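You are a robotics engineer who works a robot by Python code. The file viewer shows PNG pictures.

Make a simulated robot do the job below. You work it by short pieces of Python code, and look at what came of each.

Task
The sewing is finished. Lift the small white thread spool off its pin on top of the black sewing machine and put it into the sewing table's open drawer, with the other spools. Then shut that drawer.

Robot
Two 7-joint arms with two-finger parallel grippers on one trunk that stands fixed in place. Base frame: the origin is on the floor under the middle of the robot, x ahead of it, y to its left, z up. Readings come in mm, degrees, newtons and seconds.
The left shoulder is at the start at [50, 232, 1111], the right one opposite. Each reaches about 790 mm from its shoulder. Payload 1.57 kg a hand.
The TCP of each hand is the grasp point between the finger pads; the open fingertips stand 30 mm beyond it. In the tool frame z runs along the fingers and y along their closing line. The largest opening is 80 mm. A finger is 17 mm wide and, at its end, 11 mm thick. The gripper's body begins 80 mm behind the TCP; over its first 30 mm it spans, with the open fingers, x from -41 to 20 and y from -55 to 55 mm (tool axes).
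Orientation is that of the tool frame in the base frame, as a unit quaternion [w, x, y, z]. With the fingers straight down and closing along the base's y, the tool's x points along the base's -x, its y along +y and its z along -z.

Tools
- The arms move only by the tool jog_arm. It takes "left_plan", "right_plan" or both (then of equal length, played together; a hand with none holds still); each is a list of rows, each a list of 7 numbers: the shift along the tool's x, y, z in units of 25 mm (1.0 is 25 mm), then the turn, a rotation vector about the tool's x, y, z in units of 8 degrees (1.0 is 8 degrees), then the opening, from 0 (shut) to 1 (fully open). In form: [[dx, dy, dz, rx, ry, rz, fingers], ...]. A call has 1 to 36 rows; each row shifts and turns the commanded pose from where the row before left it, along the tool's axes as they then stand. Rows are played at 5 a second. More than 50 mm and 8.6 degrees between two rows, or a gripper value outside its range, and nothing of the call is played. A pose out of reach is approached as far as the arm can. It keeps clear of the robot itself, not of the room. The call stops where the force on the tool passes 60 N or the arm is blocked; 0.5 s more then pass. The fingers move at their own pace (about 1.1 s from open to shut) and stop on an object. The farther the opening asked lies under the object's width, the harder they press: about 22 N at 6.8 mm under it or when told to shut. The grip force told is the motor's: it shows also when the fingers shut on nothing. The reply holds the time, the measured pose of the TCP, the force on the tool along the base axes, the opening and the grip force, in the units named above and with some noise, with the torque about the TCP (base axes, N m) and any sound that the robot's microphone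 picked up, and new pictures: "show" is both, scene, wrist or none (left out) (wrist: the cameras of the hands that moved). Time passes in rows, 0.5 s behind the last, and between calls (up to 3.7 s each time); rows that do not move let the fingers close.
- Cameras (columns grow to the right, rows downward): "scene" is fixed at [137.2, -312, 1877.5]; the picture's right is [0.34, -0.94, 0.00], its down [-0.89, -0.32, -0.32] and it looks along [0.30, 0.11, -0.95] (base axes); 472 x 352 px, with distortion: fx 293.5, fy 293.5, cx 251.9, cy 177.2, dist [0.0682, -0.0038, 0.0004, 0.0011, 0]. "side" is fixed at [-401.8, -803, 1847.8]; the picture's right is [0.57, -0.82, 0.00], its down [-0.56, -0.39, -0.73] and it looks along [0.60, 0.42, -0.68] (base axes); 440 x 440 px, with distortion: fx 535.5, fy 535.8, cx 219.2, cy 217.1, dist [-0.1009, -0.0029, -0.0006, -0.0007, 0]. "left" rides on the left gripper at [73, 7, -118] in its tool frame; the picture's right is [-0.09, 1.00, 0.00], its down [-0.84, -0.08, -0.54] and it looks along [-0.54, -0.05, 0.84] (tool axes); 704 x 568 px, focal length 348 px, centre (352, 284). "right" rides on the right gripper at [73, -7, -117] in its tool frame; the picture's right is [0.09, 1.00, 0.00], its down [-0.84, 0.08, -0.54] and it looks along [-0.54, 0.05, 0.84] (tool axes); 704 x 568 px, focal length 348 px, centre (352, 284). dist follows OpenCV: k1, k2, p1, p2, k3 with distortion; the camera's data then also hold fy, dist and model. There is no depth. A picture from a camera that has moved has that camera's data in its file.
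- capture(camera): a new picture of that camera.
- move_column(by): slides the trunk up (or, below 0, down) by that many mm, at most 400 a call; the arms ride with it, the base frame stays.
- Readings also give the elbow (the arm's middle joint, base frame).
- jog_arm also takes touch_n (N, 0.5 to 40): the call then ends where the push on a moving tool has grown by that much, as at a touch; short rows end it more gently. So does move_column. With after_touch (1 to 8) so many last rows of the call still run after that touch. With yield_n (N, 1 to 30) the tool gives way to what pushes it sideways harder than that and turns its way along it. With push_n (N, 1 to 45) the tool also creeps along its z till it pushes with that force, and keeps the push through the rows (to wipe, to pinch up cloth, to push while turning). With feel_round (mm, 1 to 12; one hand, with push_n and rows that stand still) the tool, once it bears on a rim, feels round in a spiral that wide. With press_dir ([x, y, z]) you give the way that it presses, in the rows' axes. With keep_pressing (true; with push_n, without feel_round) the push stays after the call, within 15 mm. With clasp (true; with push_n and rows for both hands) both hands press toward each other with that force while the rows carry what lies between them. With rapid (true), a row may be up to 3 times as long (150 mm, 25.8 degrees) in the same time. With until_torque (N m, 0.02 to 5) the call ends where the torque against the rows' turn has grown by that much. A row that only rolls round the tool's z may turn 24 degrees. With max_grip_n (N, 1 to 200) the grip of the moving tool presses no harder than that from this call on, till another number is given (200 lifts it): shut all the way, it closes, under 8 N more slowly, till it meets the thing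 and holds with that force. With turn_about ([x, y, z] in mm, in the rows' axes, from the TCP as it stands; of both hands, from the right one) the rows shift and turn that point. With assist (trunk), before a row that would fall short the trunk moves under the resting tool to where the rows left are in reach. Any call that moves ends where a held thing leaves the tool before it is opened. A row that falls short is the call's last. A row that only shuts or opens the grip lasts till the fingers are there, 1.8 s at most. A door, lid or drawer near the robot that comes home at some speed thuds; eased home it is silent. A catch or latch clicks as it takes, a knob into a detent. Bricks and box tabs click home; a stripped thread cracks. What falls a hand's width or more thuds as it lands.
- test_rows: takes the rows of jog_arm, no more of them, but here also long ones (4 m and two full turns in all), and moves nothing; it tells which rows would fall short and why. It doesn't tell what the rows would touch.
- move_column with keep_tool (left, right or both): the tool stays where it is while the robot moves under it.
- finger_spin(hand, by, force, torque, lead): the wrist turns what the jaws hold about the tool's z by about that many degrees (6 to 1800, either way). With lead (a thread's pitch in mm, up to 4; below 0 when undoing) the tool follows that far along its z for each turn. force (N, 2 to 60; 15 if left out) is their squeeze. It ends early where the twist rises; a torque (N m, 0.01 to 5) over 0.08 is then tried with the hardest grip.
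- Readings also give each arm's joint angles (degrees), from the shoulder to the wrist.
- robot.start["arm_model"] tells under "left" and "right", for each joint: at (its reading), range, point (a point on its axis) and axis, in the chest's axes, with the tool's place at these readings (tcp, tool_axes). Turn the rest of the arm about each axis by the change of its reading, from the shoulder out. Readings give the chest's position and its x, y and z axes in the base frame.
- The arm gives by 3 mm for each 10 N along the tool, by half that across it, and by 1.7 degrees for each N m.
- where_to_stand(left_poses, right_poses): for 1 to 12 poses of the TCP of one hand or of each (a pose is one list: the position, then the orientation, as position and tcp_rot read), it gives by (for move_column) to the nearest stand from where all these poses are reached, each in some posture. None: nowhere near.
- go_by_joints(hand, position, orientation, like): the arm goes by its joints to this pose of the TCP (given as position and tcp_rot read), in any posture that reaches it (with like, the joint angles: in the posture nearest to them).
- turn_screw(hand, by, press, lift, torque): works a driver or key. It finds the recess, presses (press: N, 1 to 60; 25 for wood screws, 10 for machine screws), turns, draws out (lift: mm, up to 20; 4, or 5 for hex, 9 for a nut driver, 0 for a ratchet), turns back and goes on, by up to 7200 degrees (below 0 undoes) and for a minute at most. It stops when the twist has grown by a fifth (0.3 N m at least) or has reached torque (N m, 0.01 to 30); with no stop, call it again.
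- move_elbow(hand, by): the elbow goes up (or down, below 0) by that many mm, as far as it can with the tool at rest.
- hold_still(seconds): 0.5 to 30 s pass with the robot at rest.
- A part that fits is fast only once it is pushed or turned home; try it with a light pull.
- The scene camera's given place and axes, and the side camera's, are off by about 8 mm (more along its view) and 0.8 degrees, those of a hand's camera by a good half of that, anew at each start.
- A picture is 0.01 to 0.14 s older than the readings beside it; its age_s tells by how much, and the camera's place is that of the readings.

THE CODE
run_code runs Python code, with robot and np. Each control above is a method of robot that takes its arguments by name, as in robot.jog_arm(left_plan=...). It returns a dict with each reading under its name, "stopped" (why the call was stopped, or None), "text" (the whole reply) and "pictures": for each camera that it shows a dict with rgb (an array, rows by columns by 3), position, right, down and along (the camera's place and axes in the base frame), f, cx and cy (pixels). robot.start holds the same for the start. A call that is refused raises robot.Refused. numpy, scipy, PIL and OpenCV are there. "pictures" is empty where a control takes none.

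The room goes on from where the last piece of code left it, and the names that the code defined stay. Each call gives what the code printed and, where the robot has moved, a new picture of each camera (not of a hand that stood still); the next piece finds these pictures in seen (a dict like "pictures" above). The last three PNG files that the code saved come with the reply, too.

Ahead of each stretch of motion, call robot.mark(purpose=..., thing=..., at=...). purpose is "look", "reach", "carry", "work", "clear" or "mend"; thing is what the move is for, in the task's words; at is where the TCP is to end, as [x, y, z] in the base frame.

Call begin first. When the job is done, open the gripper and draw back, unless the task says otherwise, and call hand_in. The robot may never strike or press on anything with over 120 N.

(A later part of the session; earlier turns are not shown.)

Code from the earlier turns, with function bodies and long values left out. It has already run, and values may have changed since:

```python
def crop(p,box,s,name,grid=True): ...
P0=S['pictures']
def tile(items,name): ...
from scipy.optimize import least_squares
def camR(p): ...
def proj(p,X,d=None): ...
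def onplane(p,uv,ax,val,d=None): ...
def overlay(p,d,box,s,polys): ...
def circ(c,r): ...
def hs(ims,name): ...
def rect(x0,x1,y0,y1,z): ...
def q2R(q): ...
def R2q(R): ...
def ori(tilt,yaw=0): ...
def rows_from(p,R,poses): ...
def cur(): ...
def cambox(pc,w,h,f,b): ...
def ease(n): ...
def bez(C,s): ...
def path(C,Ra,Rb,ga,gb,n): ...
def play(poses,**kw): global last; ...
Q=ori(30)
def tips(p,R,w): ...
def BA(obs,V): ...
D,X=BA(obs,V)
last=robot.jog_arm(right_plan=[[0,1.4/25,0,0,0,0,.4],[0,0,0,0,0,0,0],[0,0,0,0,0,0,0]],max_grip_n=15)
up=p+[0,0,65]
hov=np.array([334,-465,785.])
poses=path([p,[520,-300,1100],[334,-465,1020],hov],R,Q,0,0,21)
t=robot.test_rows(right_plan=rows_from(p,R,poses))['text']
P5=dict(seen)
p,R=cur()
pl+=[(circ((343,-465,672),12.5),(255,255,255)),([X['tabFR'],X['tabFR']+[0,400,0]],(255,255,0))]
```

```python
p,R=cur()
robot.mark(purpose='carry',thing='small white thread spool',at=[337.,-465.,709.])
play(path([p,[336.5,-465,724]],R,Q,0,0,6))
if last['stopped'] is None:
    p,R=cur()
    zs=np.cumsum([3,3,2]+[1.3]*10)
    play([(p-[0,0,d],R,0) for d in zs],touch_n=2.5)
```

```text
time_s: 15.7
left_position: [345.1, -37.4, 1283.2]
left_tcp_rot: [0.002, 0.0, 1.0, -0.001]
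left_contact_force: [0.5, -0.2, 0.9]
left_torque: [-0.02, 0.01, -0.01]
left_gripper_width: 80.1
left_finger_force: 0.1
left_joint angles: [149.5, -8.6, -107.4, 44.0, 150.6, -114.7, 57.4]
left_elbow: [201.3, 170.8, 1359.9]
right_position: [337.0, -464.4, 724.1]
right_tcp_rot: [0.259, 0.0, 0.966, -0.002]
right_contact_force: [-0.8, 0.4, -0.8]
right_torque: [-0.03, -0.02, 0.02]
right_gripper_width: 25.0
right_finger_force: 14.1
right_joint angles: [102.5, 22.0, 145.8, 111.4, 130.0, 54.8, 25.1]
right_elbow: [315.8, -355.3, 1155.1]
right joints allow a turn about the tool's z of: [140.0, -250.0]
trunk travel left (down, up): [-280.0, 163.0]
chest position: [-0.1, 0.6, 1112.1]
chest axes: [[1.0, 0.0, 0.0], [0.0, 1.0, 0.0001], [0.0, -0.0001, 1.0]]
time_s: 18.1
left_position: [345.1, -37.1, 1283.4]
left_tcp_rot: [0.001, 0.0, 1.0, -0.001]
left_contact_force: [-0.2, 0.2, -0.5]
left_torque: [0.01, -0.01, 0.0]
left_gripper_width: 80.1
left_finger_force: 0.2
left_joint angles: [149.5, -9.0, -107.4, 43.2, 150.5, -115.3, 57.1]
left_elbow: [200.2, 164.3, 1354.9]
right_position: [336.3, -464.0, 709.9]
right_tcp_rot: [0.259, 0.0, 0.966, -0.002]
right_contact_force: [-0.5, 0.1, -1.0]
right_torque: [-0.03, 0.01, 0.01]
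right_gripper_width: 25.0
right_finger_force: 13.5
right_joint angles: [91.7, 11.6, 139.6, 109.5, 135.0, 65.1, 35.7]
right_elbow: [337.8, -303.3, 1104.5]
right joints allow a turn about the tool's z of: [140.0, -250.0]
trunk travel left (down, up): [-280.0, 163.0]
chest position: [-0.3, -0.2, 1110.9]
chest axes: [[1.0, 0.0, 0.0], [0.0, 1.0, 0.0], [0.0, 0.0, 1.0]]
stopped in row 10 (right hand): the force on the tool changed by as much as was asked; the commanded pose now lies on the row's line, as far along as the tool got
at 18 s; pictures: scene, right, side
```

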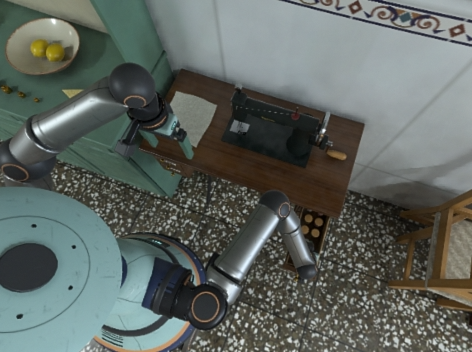

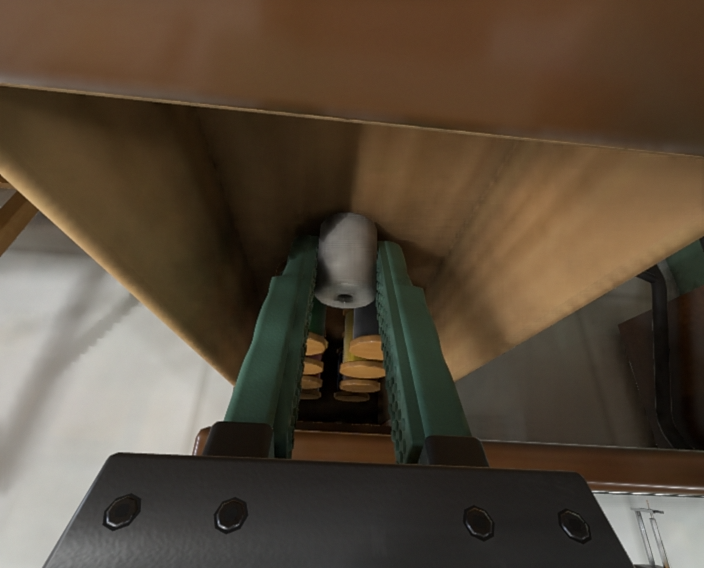

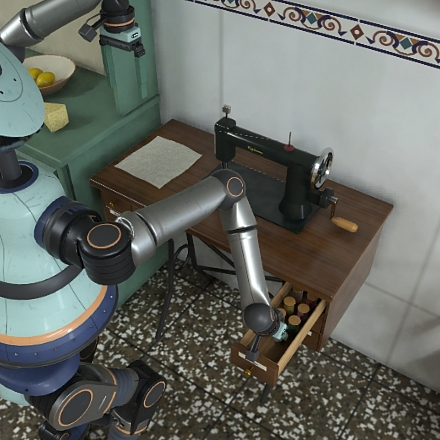

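```python
print('lower knob',onplane(P0['left'],(185,172),1,-466,D['left']))
p,R=cur()
for tl in (35,45,55):
    Qp=ori(tl); tip=Qp.apply([-8.5,0,30])
    a=np.array([203,-465,703])-tip; b=np.array([480,-465,703])-tip
    poses=path([p,[320,-465,850],[130,-465,880],a],R,Qp,.53,.53,14)+[(a+(b-a)*k/12,Qp,.53) for k in range(1,13)]
    print(tl,a.round(),robot.test_rows(right_plan=rows_from(p,R,poses))['text'])
    # clearance of fingers/camera from the drawer front (x 220..238, z<744)
    m=1e9
    for P,Qq,g in path([p,[320,-465,850],[130,-465,880],a],R,Qp,.53,.53,100):
        for pt in [(8.5,0,30),(-8.5,0,30),(12,0,0),(-12,0,0),(14,0,-40),(20,0,-80),(83,0,-110)]:
            w=P+Qq.apply(pt); d=np.hypot(max(220-w[0],w[0]-238,0),max(w[2]-744,0))
            if d<m: m=d;wm=(pt,w.round())
    print(m,wm)
```

```text
lower knob [ 468.33607503 -466.          532.60397848]
35 [ 179. -465.  723.] every row is in reach
17.0 ((-8.5, 0, 30), array([ 203., -465.,  703.]))
45 [ 176. -465.  718.] every row is in reach
17.0 ((-8.5, 0, 30), array([ 203., -465.,  703.]))
55 [ 174. -465.  713.] right hand would fall short: row 26 (row 26: joint 1, 3 at its end (1 is at the shoulder); short by 21.0 mm and 0.0 degrees; another posture of the arm reaches the last pose; with assist the robot looks for a place from which the rows are in reach)
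17.0 ((-8.5, 0, 30), array([ 203., -465.,  703.]))
at 18 s; pictures: scene, side
```

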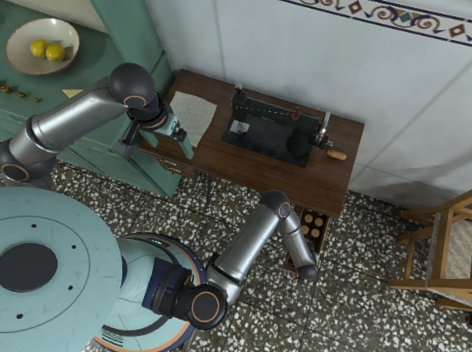

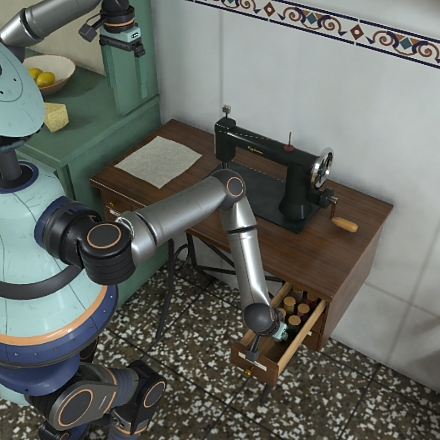

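```python
p,R=cur()
robot.mark(purpose='clear',thing='small white thread spool',at=[float(a) for a in p])
last=robot.jog_arm(right_plan=[[0,0,0,0,0,0,.53]]);print(last['text'])
```

```text
time_s: 18.6
left_position: [345.1, -37.2, 1283.3]
left_tcp_rot: [0.001, 0.0, 1.0, -0.001]
left_contact_force: [-0.5, -0.1, -0.2]
left_mean force: [-0.03, -0.11, -0.04]
left_torque: [-0.02, -0.02, 0.01]
left_gripper_width: 80.1
left_finger_force: 0.1
left_joint angles: [149.5, -9.0, -107.4, 43.2, 150.5, -115.3, 57.1]
left_elbow: [200.2, 164.3, 1354.9]
right_position: [336.3, -464.0, 709.9]
right_tcp_rot: [0.259, 0.0, 0.966, -0.002]
right_contact_force: [0.5, -0.4, -0.6]
right_mean force: [-0.36, -0.03, 0.14]
right_torque: [-0.02, -0.01, 0.02]
right_gripper_width: 42.4
right_finger_force: 0.0
right_joint angles: [91.8, 11.7, 139.6, 109.5, 135.0, 65.1, 35.7]
right_elbow: [337.8, -303.3, 1104.5]
right joints allow a turn about the tool's z of: [140.0, -250.0]
trunk travel left (down, up): [-280.0, 163.0]
chest position: [-0.3, -0.2, 1110.9]
chest axes: [[1.0, 0.0, 0.0], [0.0, 1.0, 0.0], [0.0, 0.0, 1.0]]
at 19 s; pictures: scene, right, side
```

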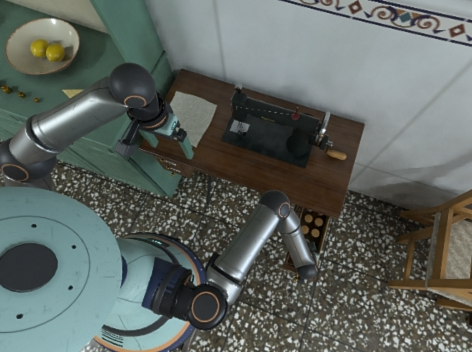

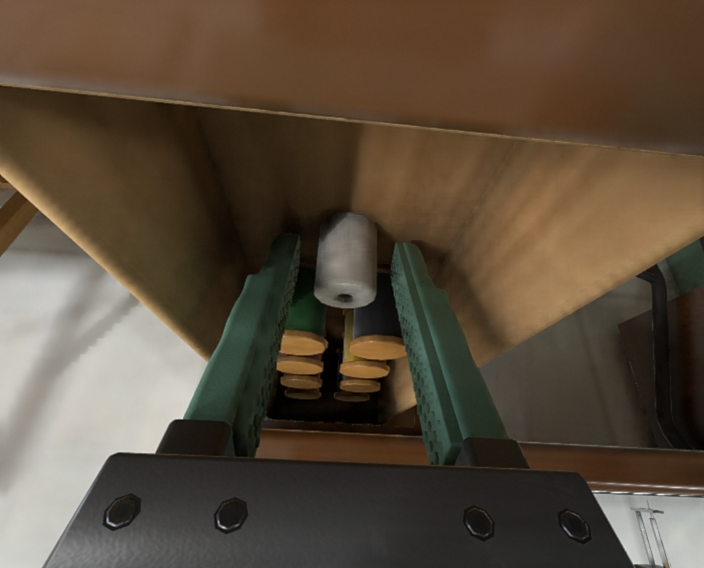

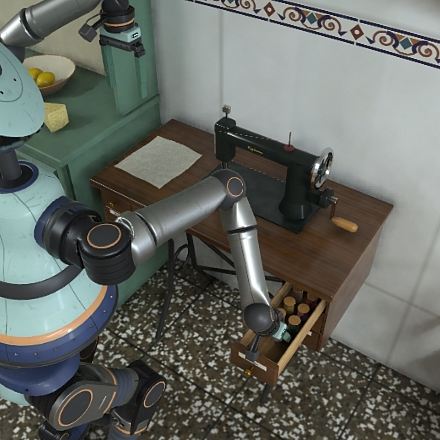

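```python
p,R=cur()
Qp=ori(43); tip=Qp.apply([-8.5,0,30])
a=np.array([201,-465,703])-tip; b=np.array([500,-465,703])-tip
poses=path([p,[320,-465,850],[130,-465,880],a],R,Qp,.53,.53,15)
t=robot.test_rows(right_plan=rows_from(p,R,poses+[(a+(b-a)*k/12,Qp,.53) for k in range(1,13)]))['text'];print(t)
if 'every row' in t:
    robot.mark(purpose='reach',thing="sewing table's open drawer",at=[float(v) for v in a])
    play(poses)
```

```text
every row is in reach
time_s: 22.1
left_position: [344.8, -37.3, 1283.4]
left_tcp_rot: [0.002, 0.0, 1.0, -0.001]
left_contact_force: [-0.5, 0.0, -0.4]
left_torque: [0.0, 0.01, 0.0]
left_gripper_width: 80.1
left_finger_force: 0.1
left_joint angles: [149.5, -8.9, -107.4, 43.4, 150.5, -115.1, 57.2]
left_elbow: [203.3, 169.1, 1357.4]
right_position: [174.0, -465.4, 719.4]
right_tcp_rot: [0.365, 0.001, 0.931, 0.003]
right_contact_force: [0.9, 0.4, 0.1]
right_torque: [-0.03, 0.01, -0.04]
right_gripper_width: 42.4
right_finger_force: 0.2
right_joint angles: [74.2, 37.1, 145.9, 117.8, 132.7, 101.0, 6.8]
right_elbow: [264.2, -416.3, 1035.0]
right joints allow a turn about the tool's z of: [160.0, -190.0]
trunk travel left (down, up): [-280.0, 163.0]
chest position: [-0.5, -0.2, 1111.4]
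chest axes: [[1.0, 0.0, 0.0002], [0.0, 1.0, 0.0], [-0.0002, 0.0, 1.0]]
at 22 s; pictures: scene, right, side
```

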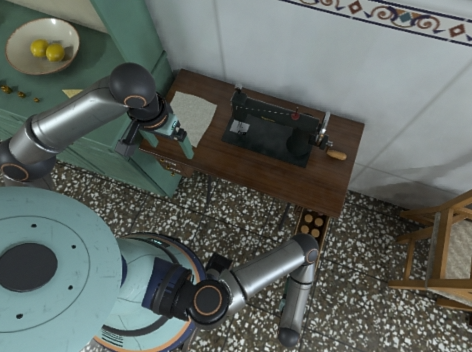

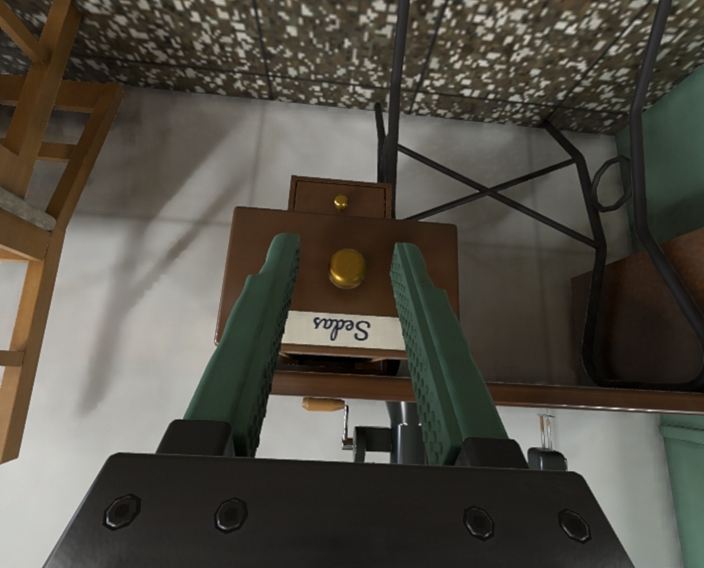

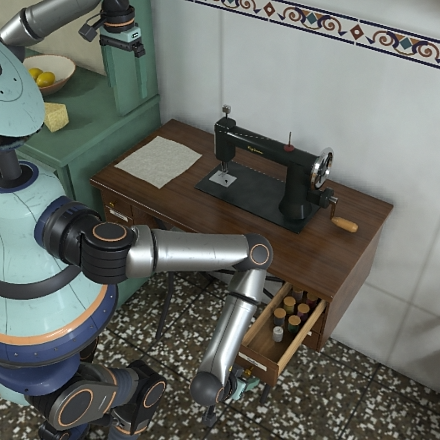

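```python
P6=dict(seen)
def tri(L): 
    s=least_squares(lambda Xx:np.concatenate([proj(pp,Xx,D[cn])[0]-uv for pp,cn,uv in L]),[400,-460,600.]); return s.x.round(1),s.fun.round(1)
print(tri([(P6['right'],'right',(341,201)),(P0['left'],'left',(185,172))]))
print(tri([(P6['right'],'right',(347.5,268)),(P0['left'],'left',(84,35)),(P0['side'],'side',(247.3,371.7))]))
print(tri([(P6['right'],'right',(291,175)),(P0['side'],'side',(318.5,351))]))
print(tri([(P6['right'],'right',(392,183)),(P0['left'],'left',(221,173))]))
tile([(P6['right'],(270,160,410,300),5),(P6['side'],(230,270,340,390),6)],'a.png')
```

```text
(array([ 468.1, -465.5,  528.9]), array([-0.5,  0.2,  0.8, -0.5]))
(array([ 197.8, -464.1,  704.4]), array([-0.4,  0.1,  1. , -0.6, -0.5, -0.4]))
(array([ 493.2, -538.6,  481.3]), array([0., 0., 0., 0.]))
(array([ 488.7, -393.8,  482.9]), array([-0.8,  0.4,  1.3, -1. ]))
at 22 s; pictures: a.png
```

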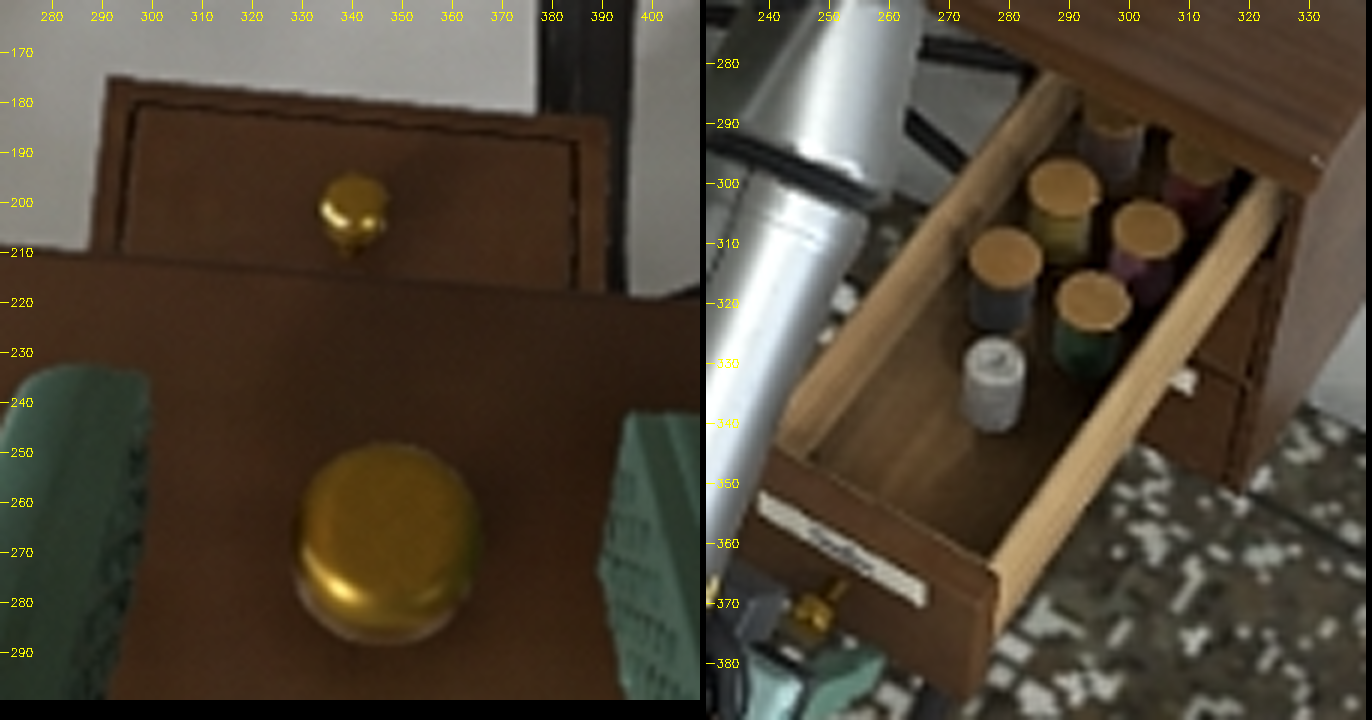

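```python
p,R=cur()
steps=np.array([5,6,6,6,9,13]+[16]*12+[13,9,6]);print(p[0]+steps.sum())
poses=[(np.array([p[0]+d,-465,719]),Qp,.53) for d in np.cumsum(steps)]
t=robot.test_rows(right_plan=rows_from(p,R,poses+[(np.array([472,-465,719.]),Qp,.53)]))['text'];print(t)
if 'every row' in t:
    robot.mark(purpose='work',thing="sewing table's open drawer",at=[463.,-465.,719.])
    play(poses)
```

```text
439.0
every row is in reach
time_s: 26.5
left_position: [345.1, -37.2, 1283.3]
left_tcp_rot: [0.002, 0.0, 1.0, -0.001]
left_contact_force: [0.0, -0.1, 0.5]
left_torque: [0.02, -0.02, 0.0]
left_gripper_width: 80.1
left_finger_force: 0.1
left_joint angles: [149.4, -9.1, -107.4, 42.8, 150.5, -115.5, 57.0]
left_elbow: [198.6, 166.0, 1355.5]
right_position: [439.1, -465.0, 719.4]
right_tcp_rot: [0.365, -0.001, 0.931, -0.001]
right_contact_force: [-0.4, 1.1, -0.6]
right_torque: [0.01, 0.02, -0.05]
right_gripper_width: 42.4
right_finger_force: 0.1
right_joint angles: [89.5, 7.9, 140.1, 97.2, 143.9, 65.8, 42.0]
right_elbow: [340.5, -286.1, 1092.5]
right joints allow a turn about the tool's z of: [130.0, -240.0]
trunk travel left (down, up): [-280.0, 163.0]
chest position: [-0.5, 0.7, 1110.6]
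chest axes: [[1.0, 0.0, 0.0], [0.0, 1.0, 0.0001], [0.0, -0.0001, 1.0]]
at 27 s; pictures: scene, right, side
```

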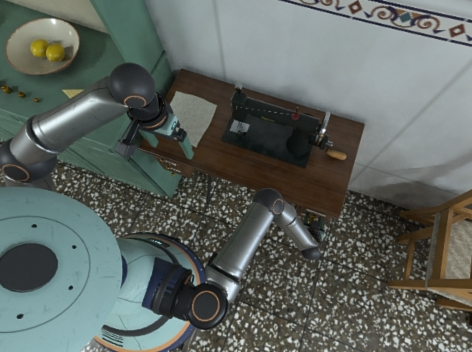

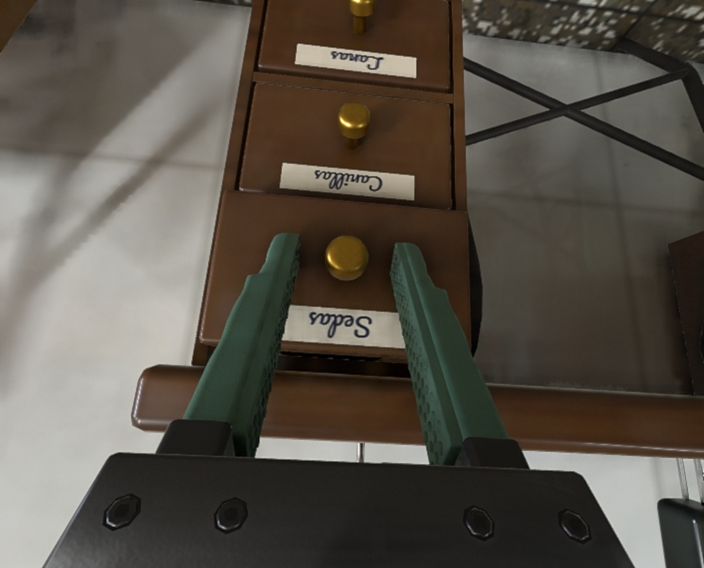

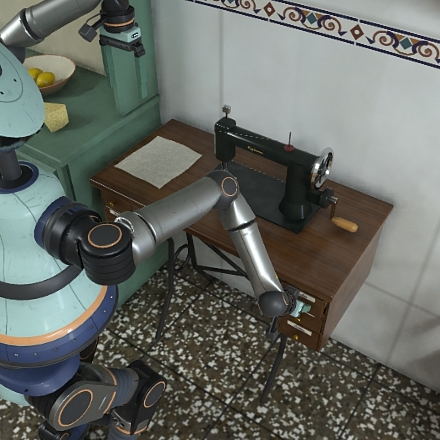

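```python
p,R=cur()
steps=[4,4,4,3]+[2]*11
robot.mark(purpose='work',thing="sewing table's open drawer",at=[463.,-465.,719.])
play([(p+[d,0,0],R,.53) for d in np.cumsum(steps)],touch_n=10)
```

```text
time_s: 29.3
left_position: [344.9, -37.0, 1283.5]
left_tcp_rot: [0.002, 0.0, 1.0, -0.001]
left_contact_force: [0.5, -0.2, -0.6]
left_torque: [-0.02, -0.05, -0.02]
left_gripper_width: 80.1
left_finger_force: 0.0
left_joint angles: [149.4, -8.9, -107.4, 43.4, 150.5, -115.2, 57.2]
left_elbow: [201.9, 167.5, 1358.0]
right_position: [462.3, -464.9, 719.1]
right_tcp_rot: [0.366, 0.0, 0.931, -0.002]
right_contact_force: [-0.7, -0.2, -0.3]
right_torque: [0.02, 0.01, 0.02]
right_gripper_width: 42.4
right_finger_force: 0.0
right_joint angles: [87.4, 5.3, 137.6, 93.1, 144.8, 64.1, 47.5]
right_elbow: [341.2, -272.0, 1084.1]
right joints allow a turn about the tool's z of: [130.0, -250.0]
trunk travel left (down, up): [-280.0, 163.0]
chest position: [-0.2, 0.5, 1111.2]
chest axes: [[1.0, 0.0, 0.0002], [0.0, 1.0, 0.0], [-0.0002, 0.0, 1.0]]
stopped in row 12 (right hand): the force on the tool changed by as much as was asked; the commanded pose now lies on the row's line, as far along as the tool got
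at 29 s; pictures: scene, right, side
```

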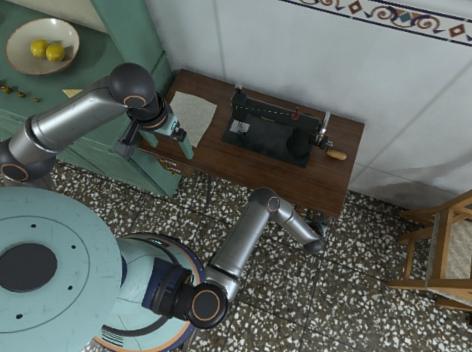

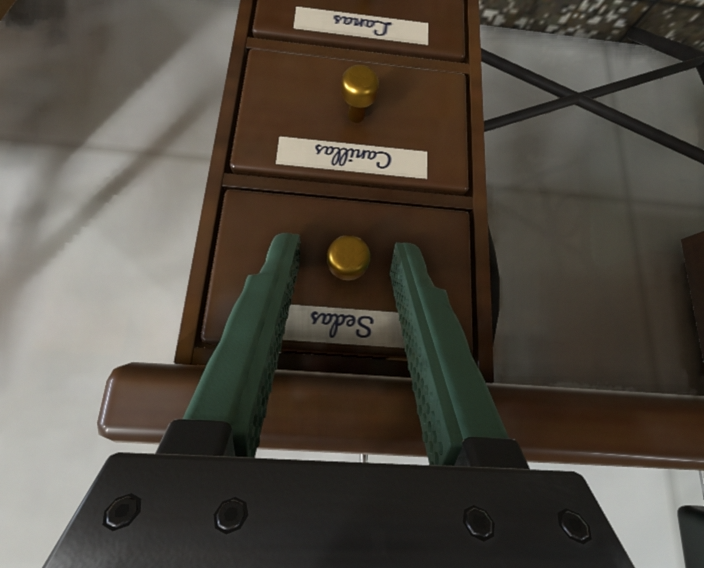

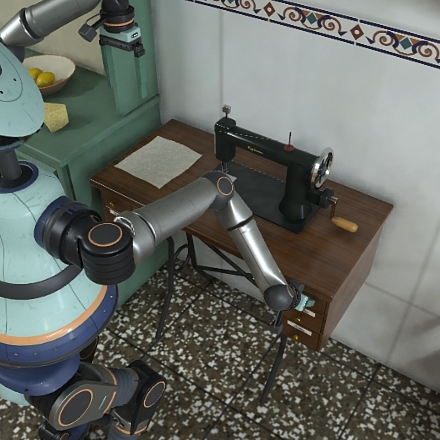

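```python
P7=dict(seen)
p,R=cur(); back=p+[-120,0,90]
poses=path([p,back],R,R,.53,1,7)
t=robot.test_rows(right_plan=rows_from(p,R,poses))['text'];print(t)
if 'every row' in t:
    robot.mark(purpose='clear',thing="sewing table's drawer",at=[float(v) for v in back])
    play(poses)
```

```text
every row is in reach
time_s: 31.1
left_position: [345.1, -37.2, 1283.3]
left_tcp_rot: [0.001, 0.0, 1.0, -0.001]
left_contact_force: [0.3, 0.1, -0.2]
left_torque: [0.05, -0.01, -0.03]
left_gripper_width: 80.1
left_finger_force: 0.2
left_joint angles: [149.4, -8.9, -107.4, 43.4, 150.5, -115.2, 57.2]
left_elbow: [201.9, 167.5, 1358.0]
right_position: [342.1, -466.3, 809.6]
right_tcp_rot: [0.368, -0.004, 0.93, -0.001]
right_contact_force: [-0.2, 0.5, 0.3]
right_torque: [-0.02, -0.03, 0.0]
right_gripper_width: 78.1
right_finger_force: 0.0
right_joint angles: [96.7, 7.3, 127.6, 122.4, 136.9, 87.2, 36.2]
right_elbow: [340.9, -284.0, 1136.0]
right joints allow a turn about the tool's z of: [200.0, -240.0]
trunk travel left (down, up): [-280.0, 163.0]
chest position: [-0.0, 0.6, 1111.2]
chest axes: [[1.0, 0.0, 0.0], [0.0, 1.0, -0.0001], [0.0, 0.0001, 1.0]]
at 31 s; pictures: scene, right, side
```

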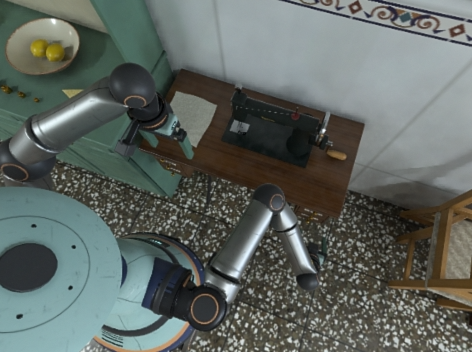

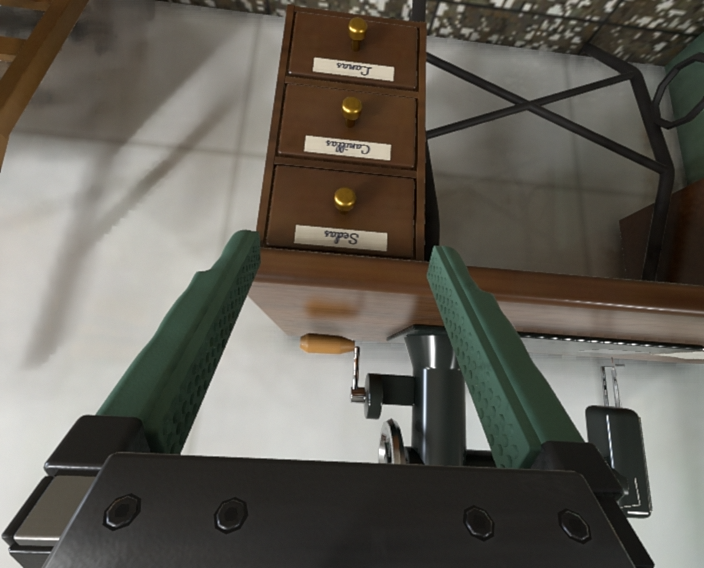

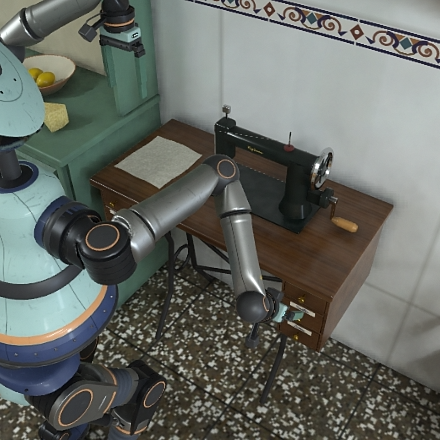

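Request:
hand_in()

```text
Handed in.
```

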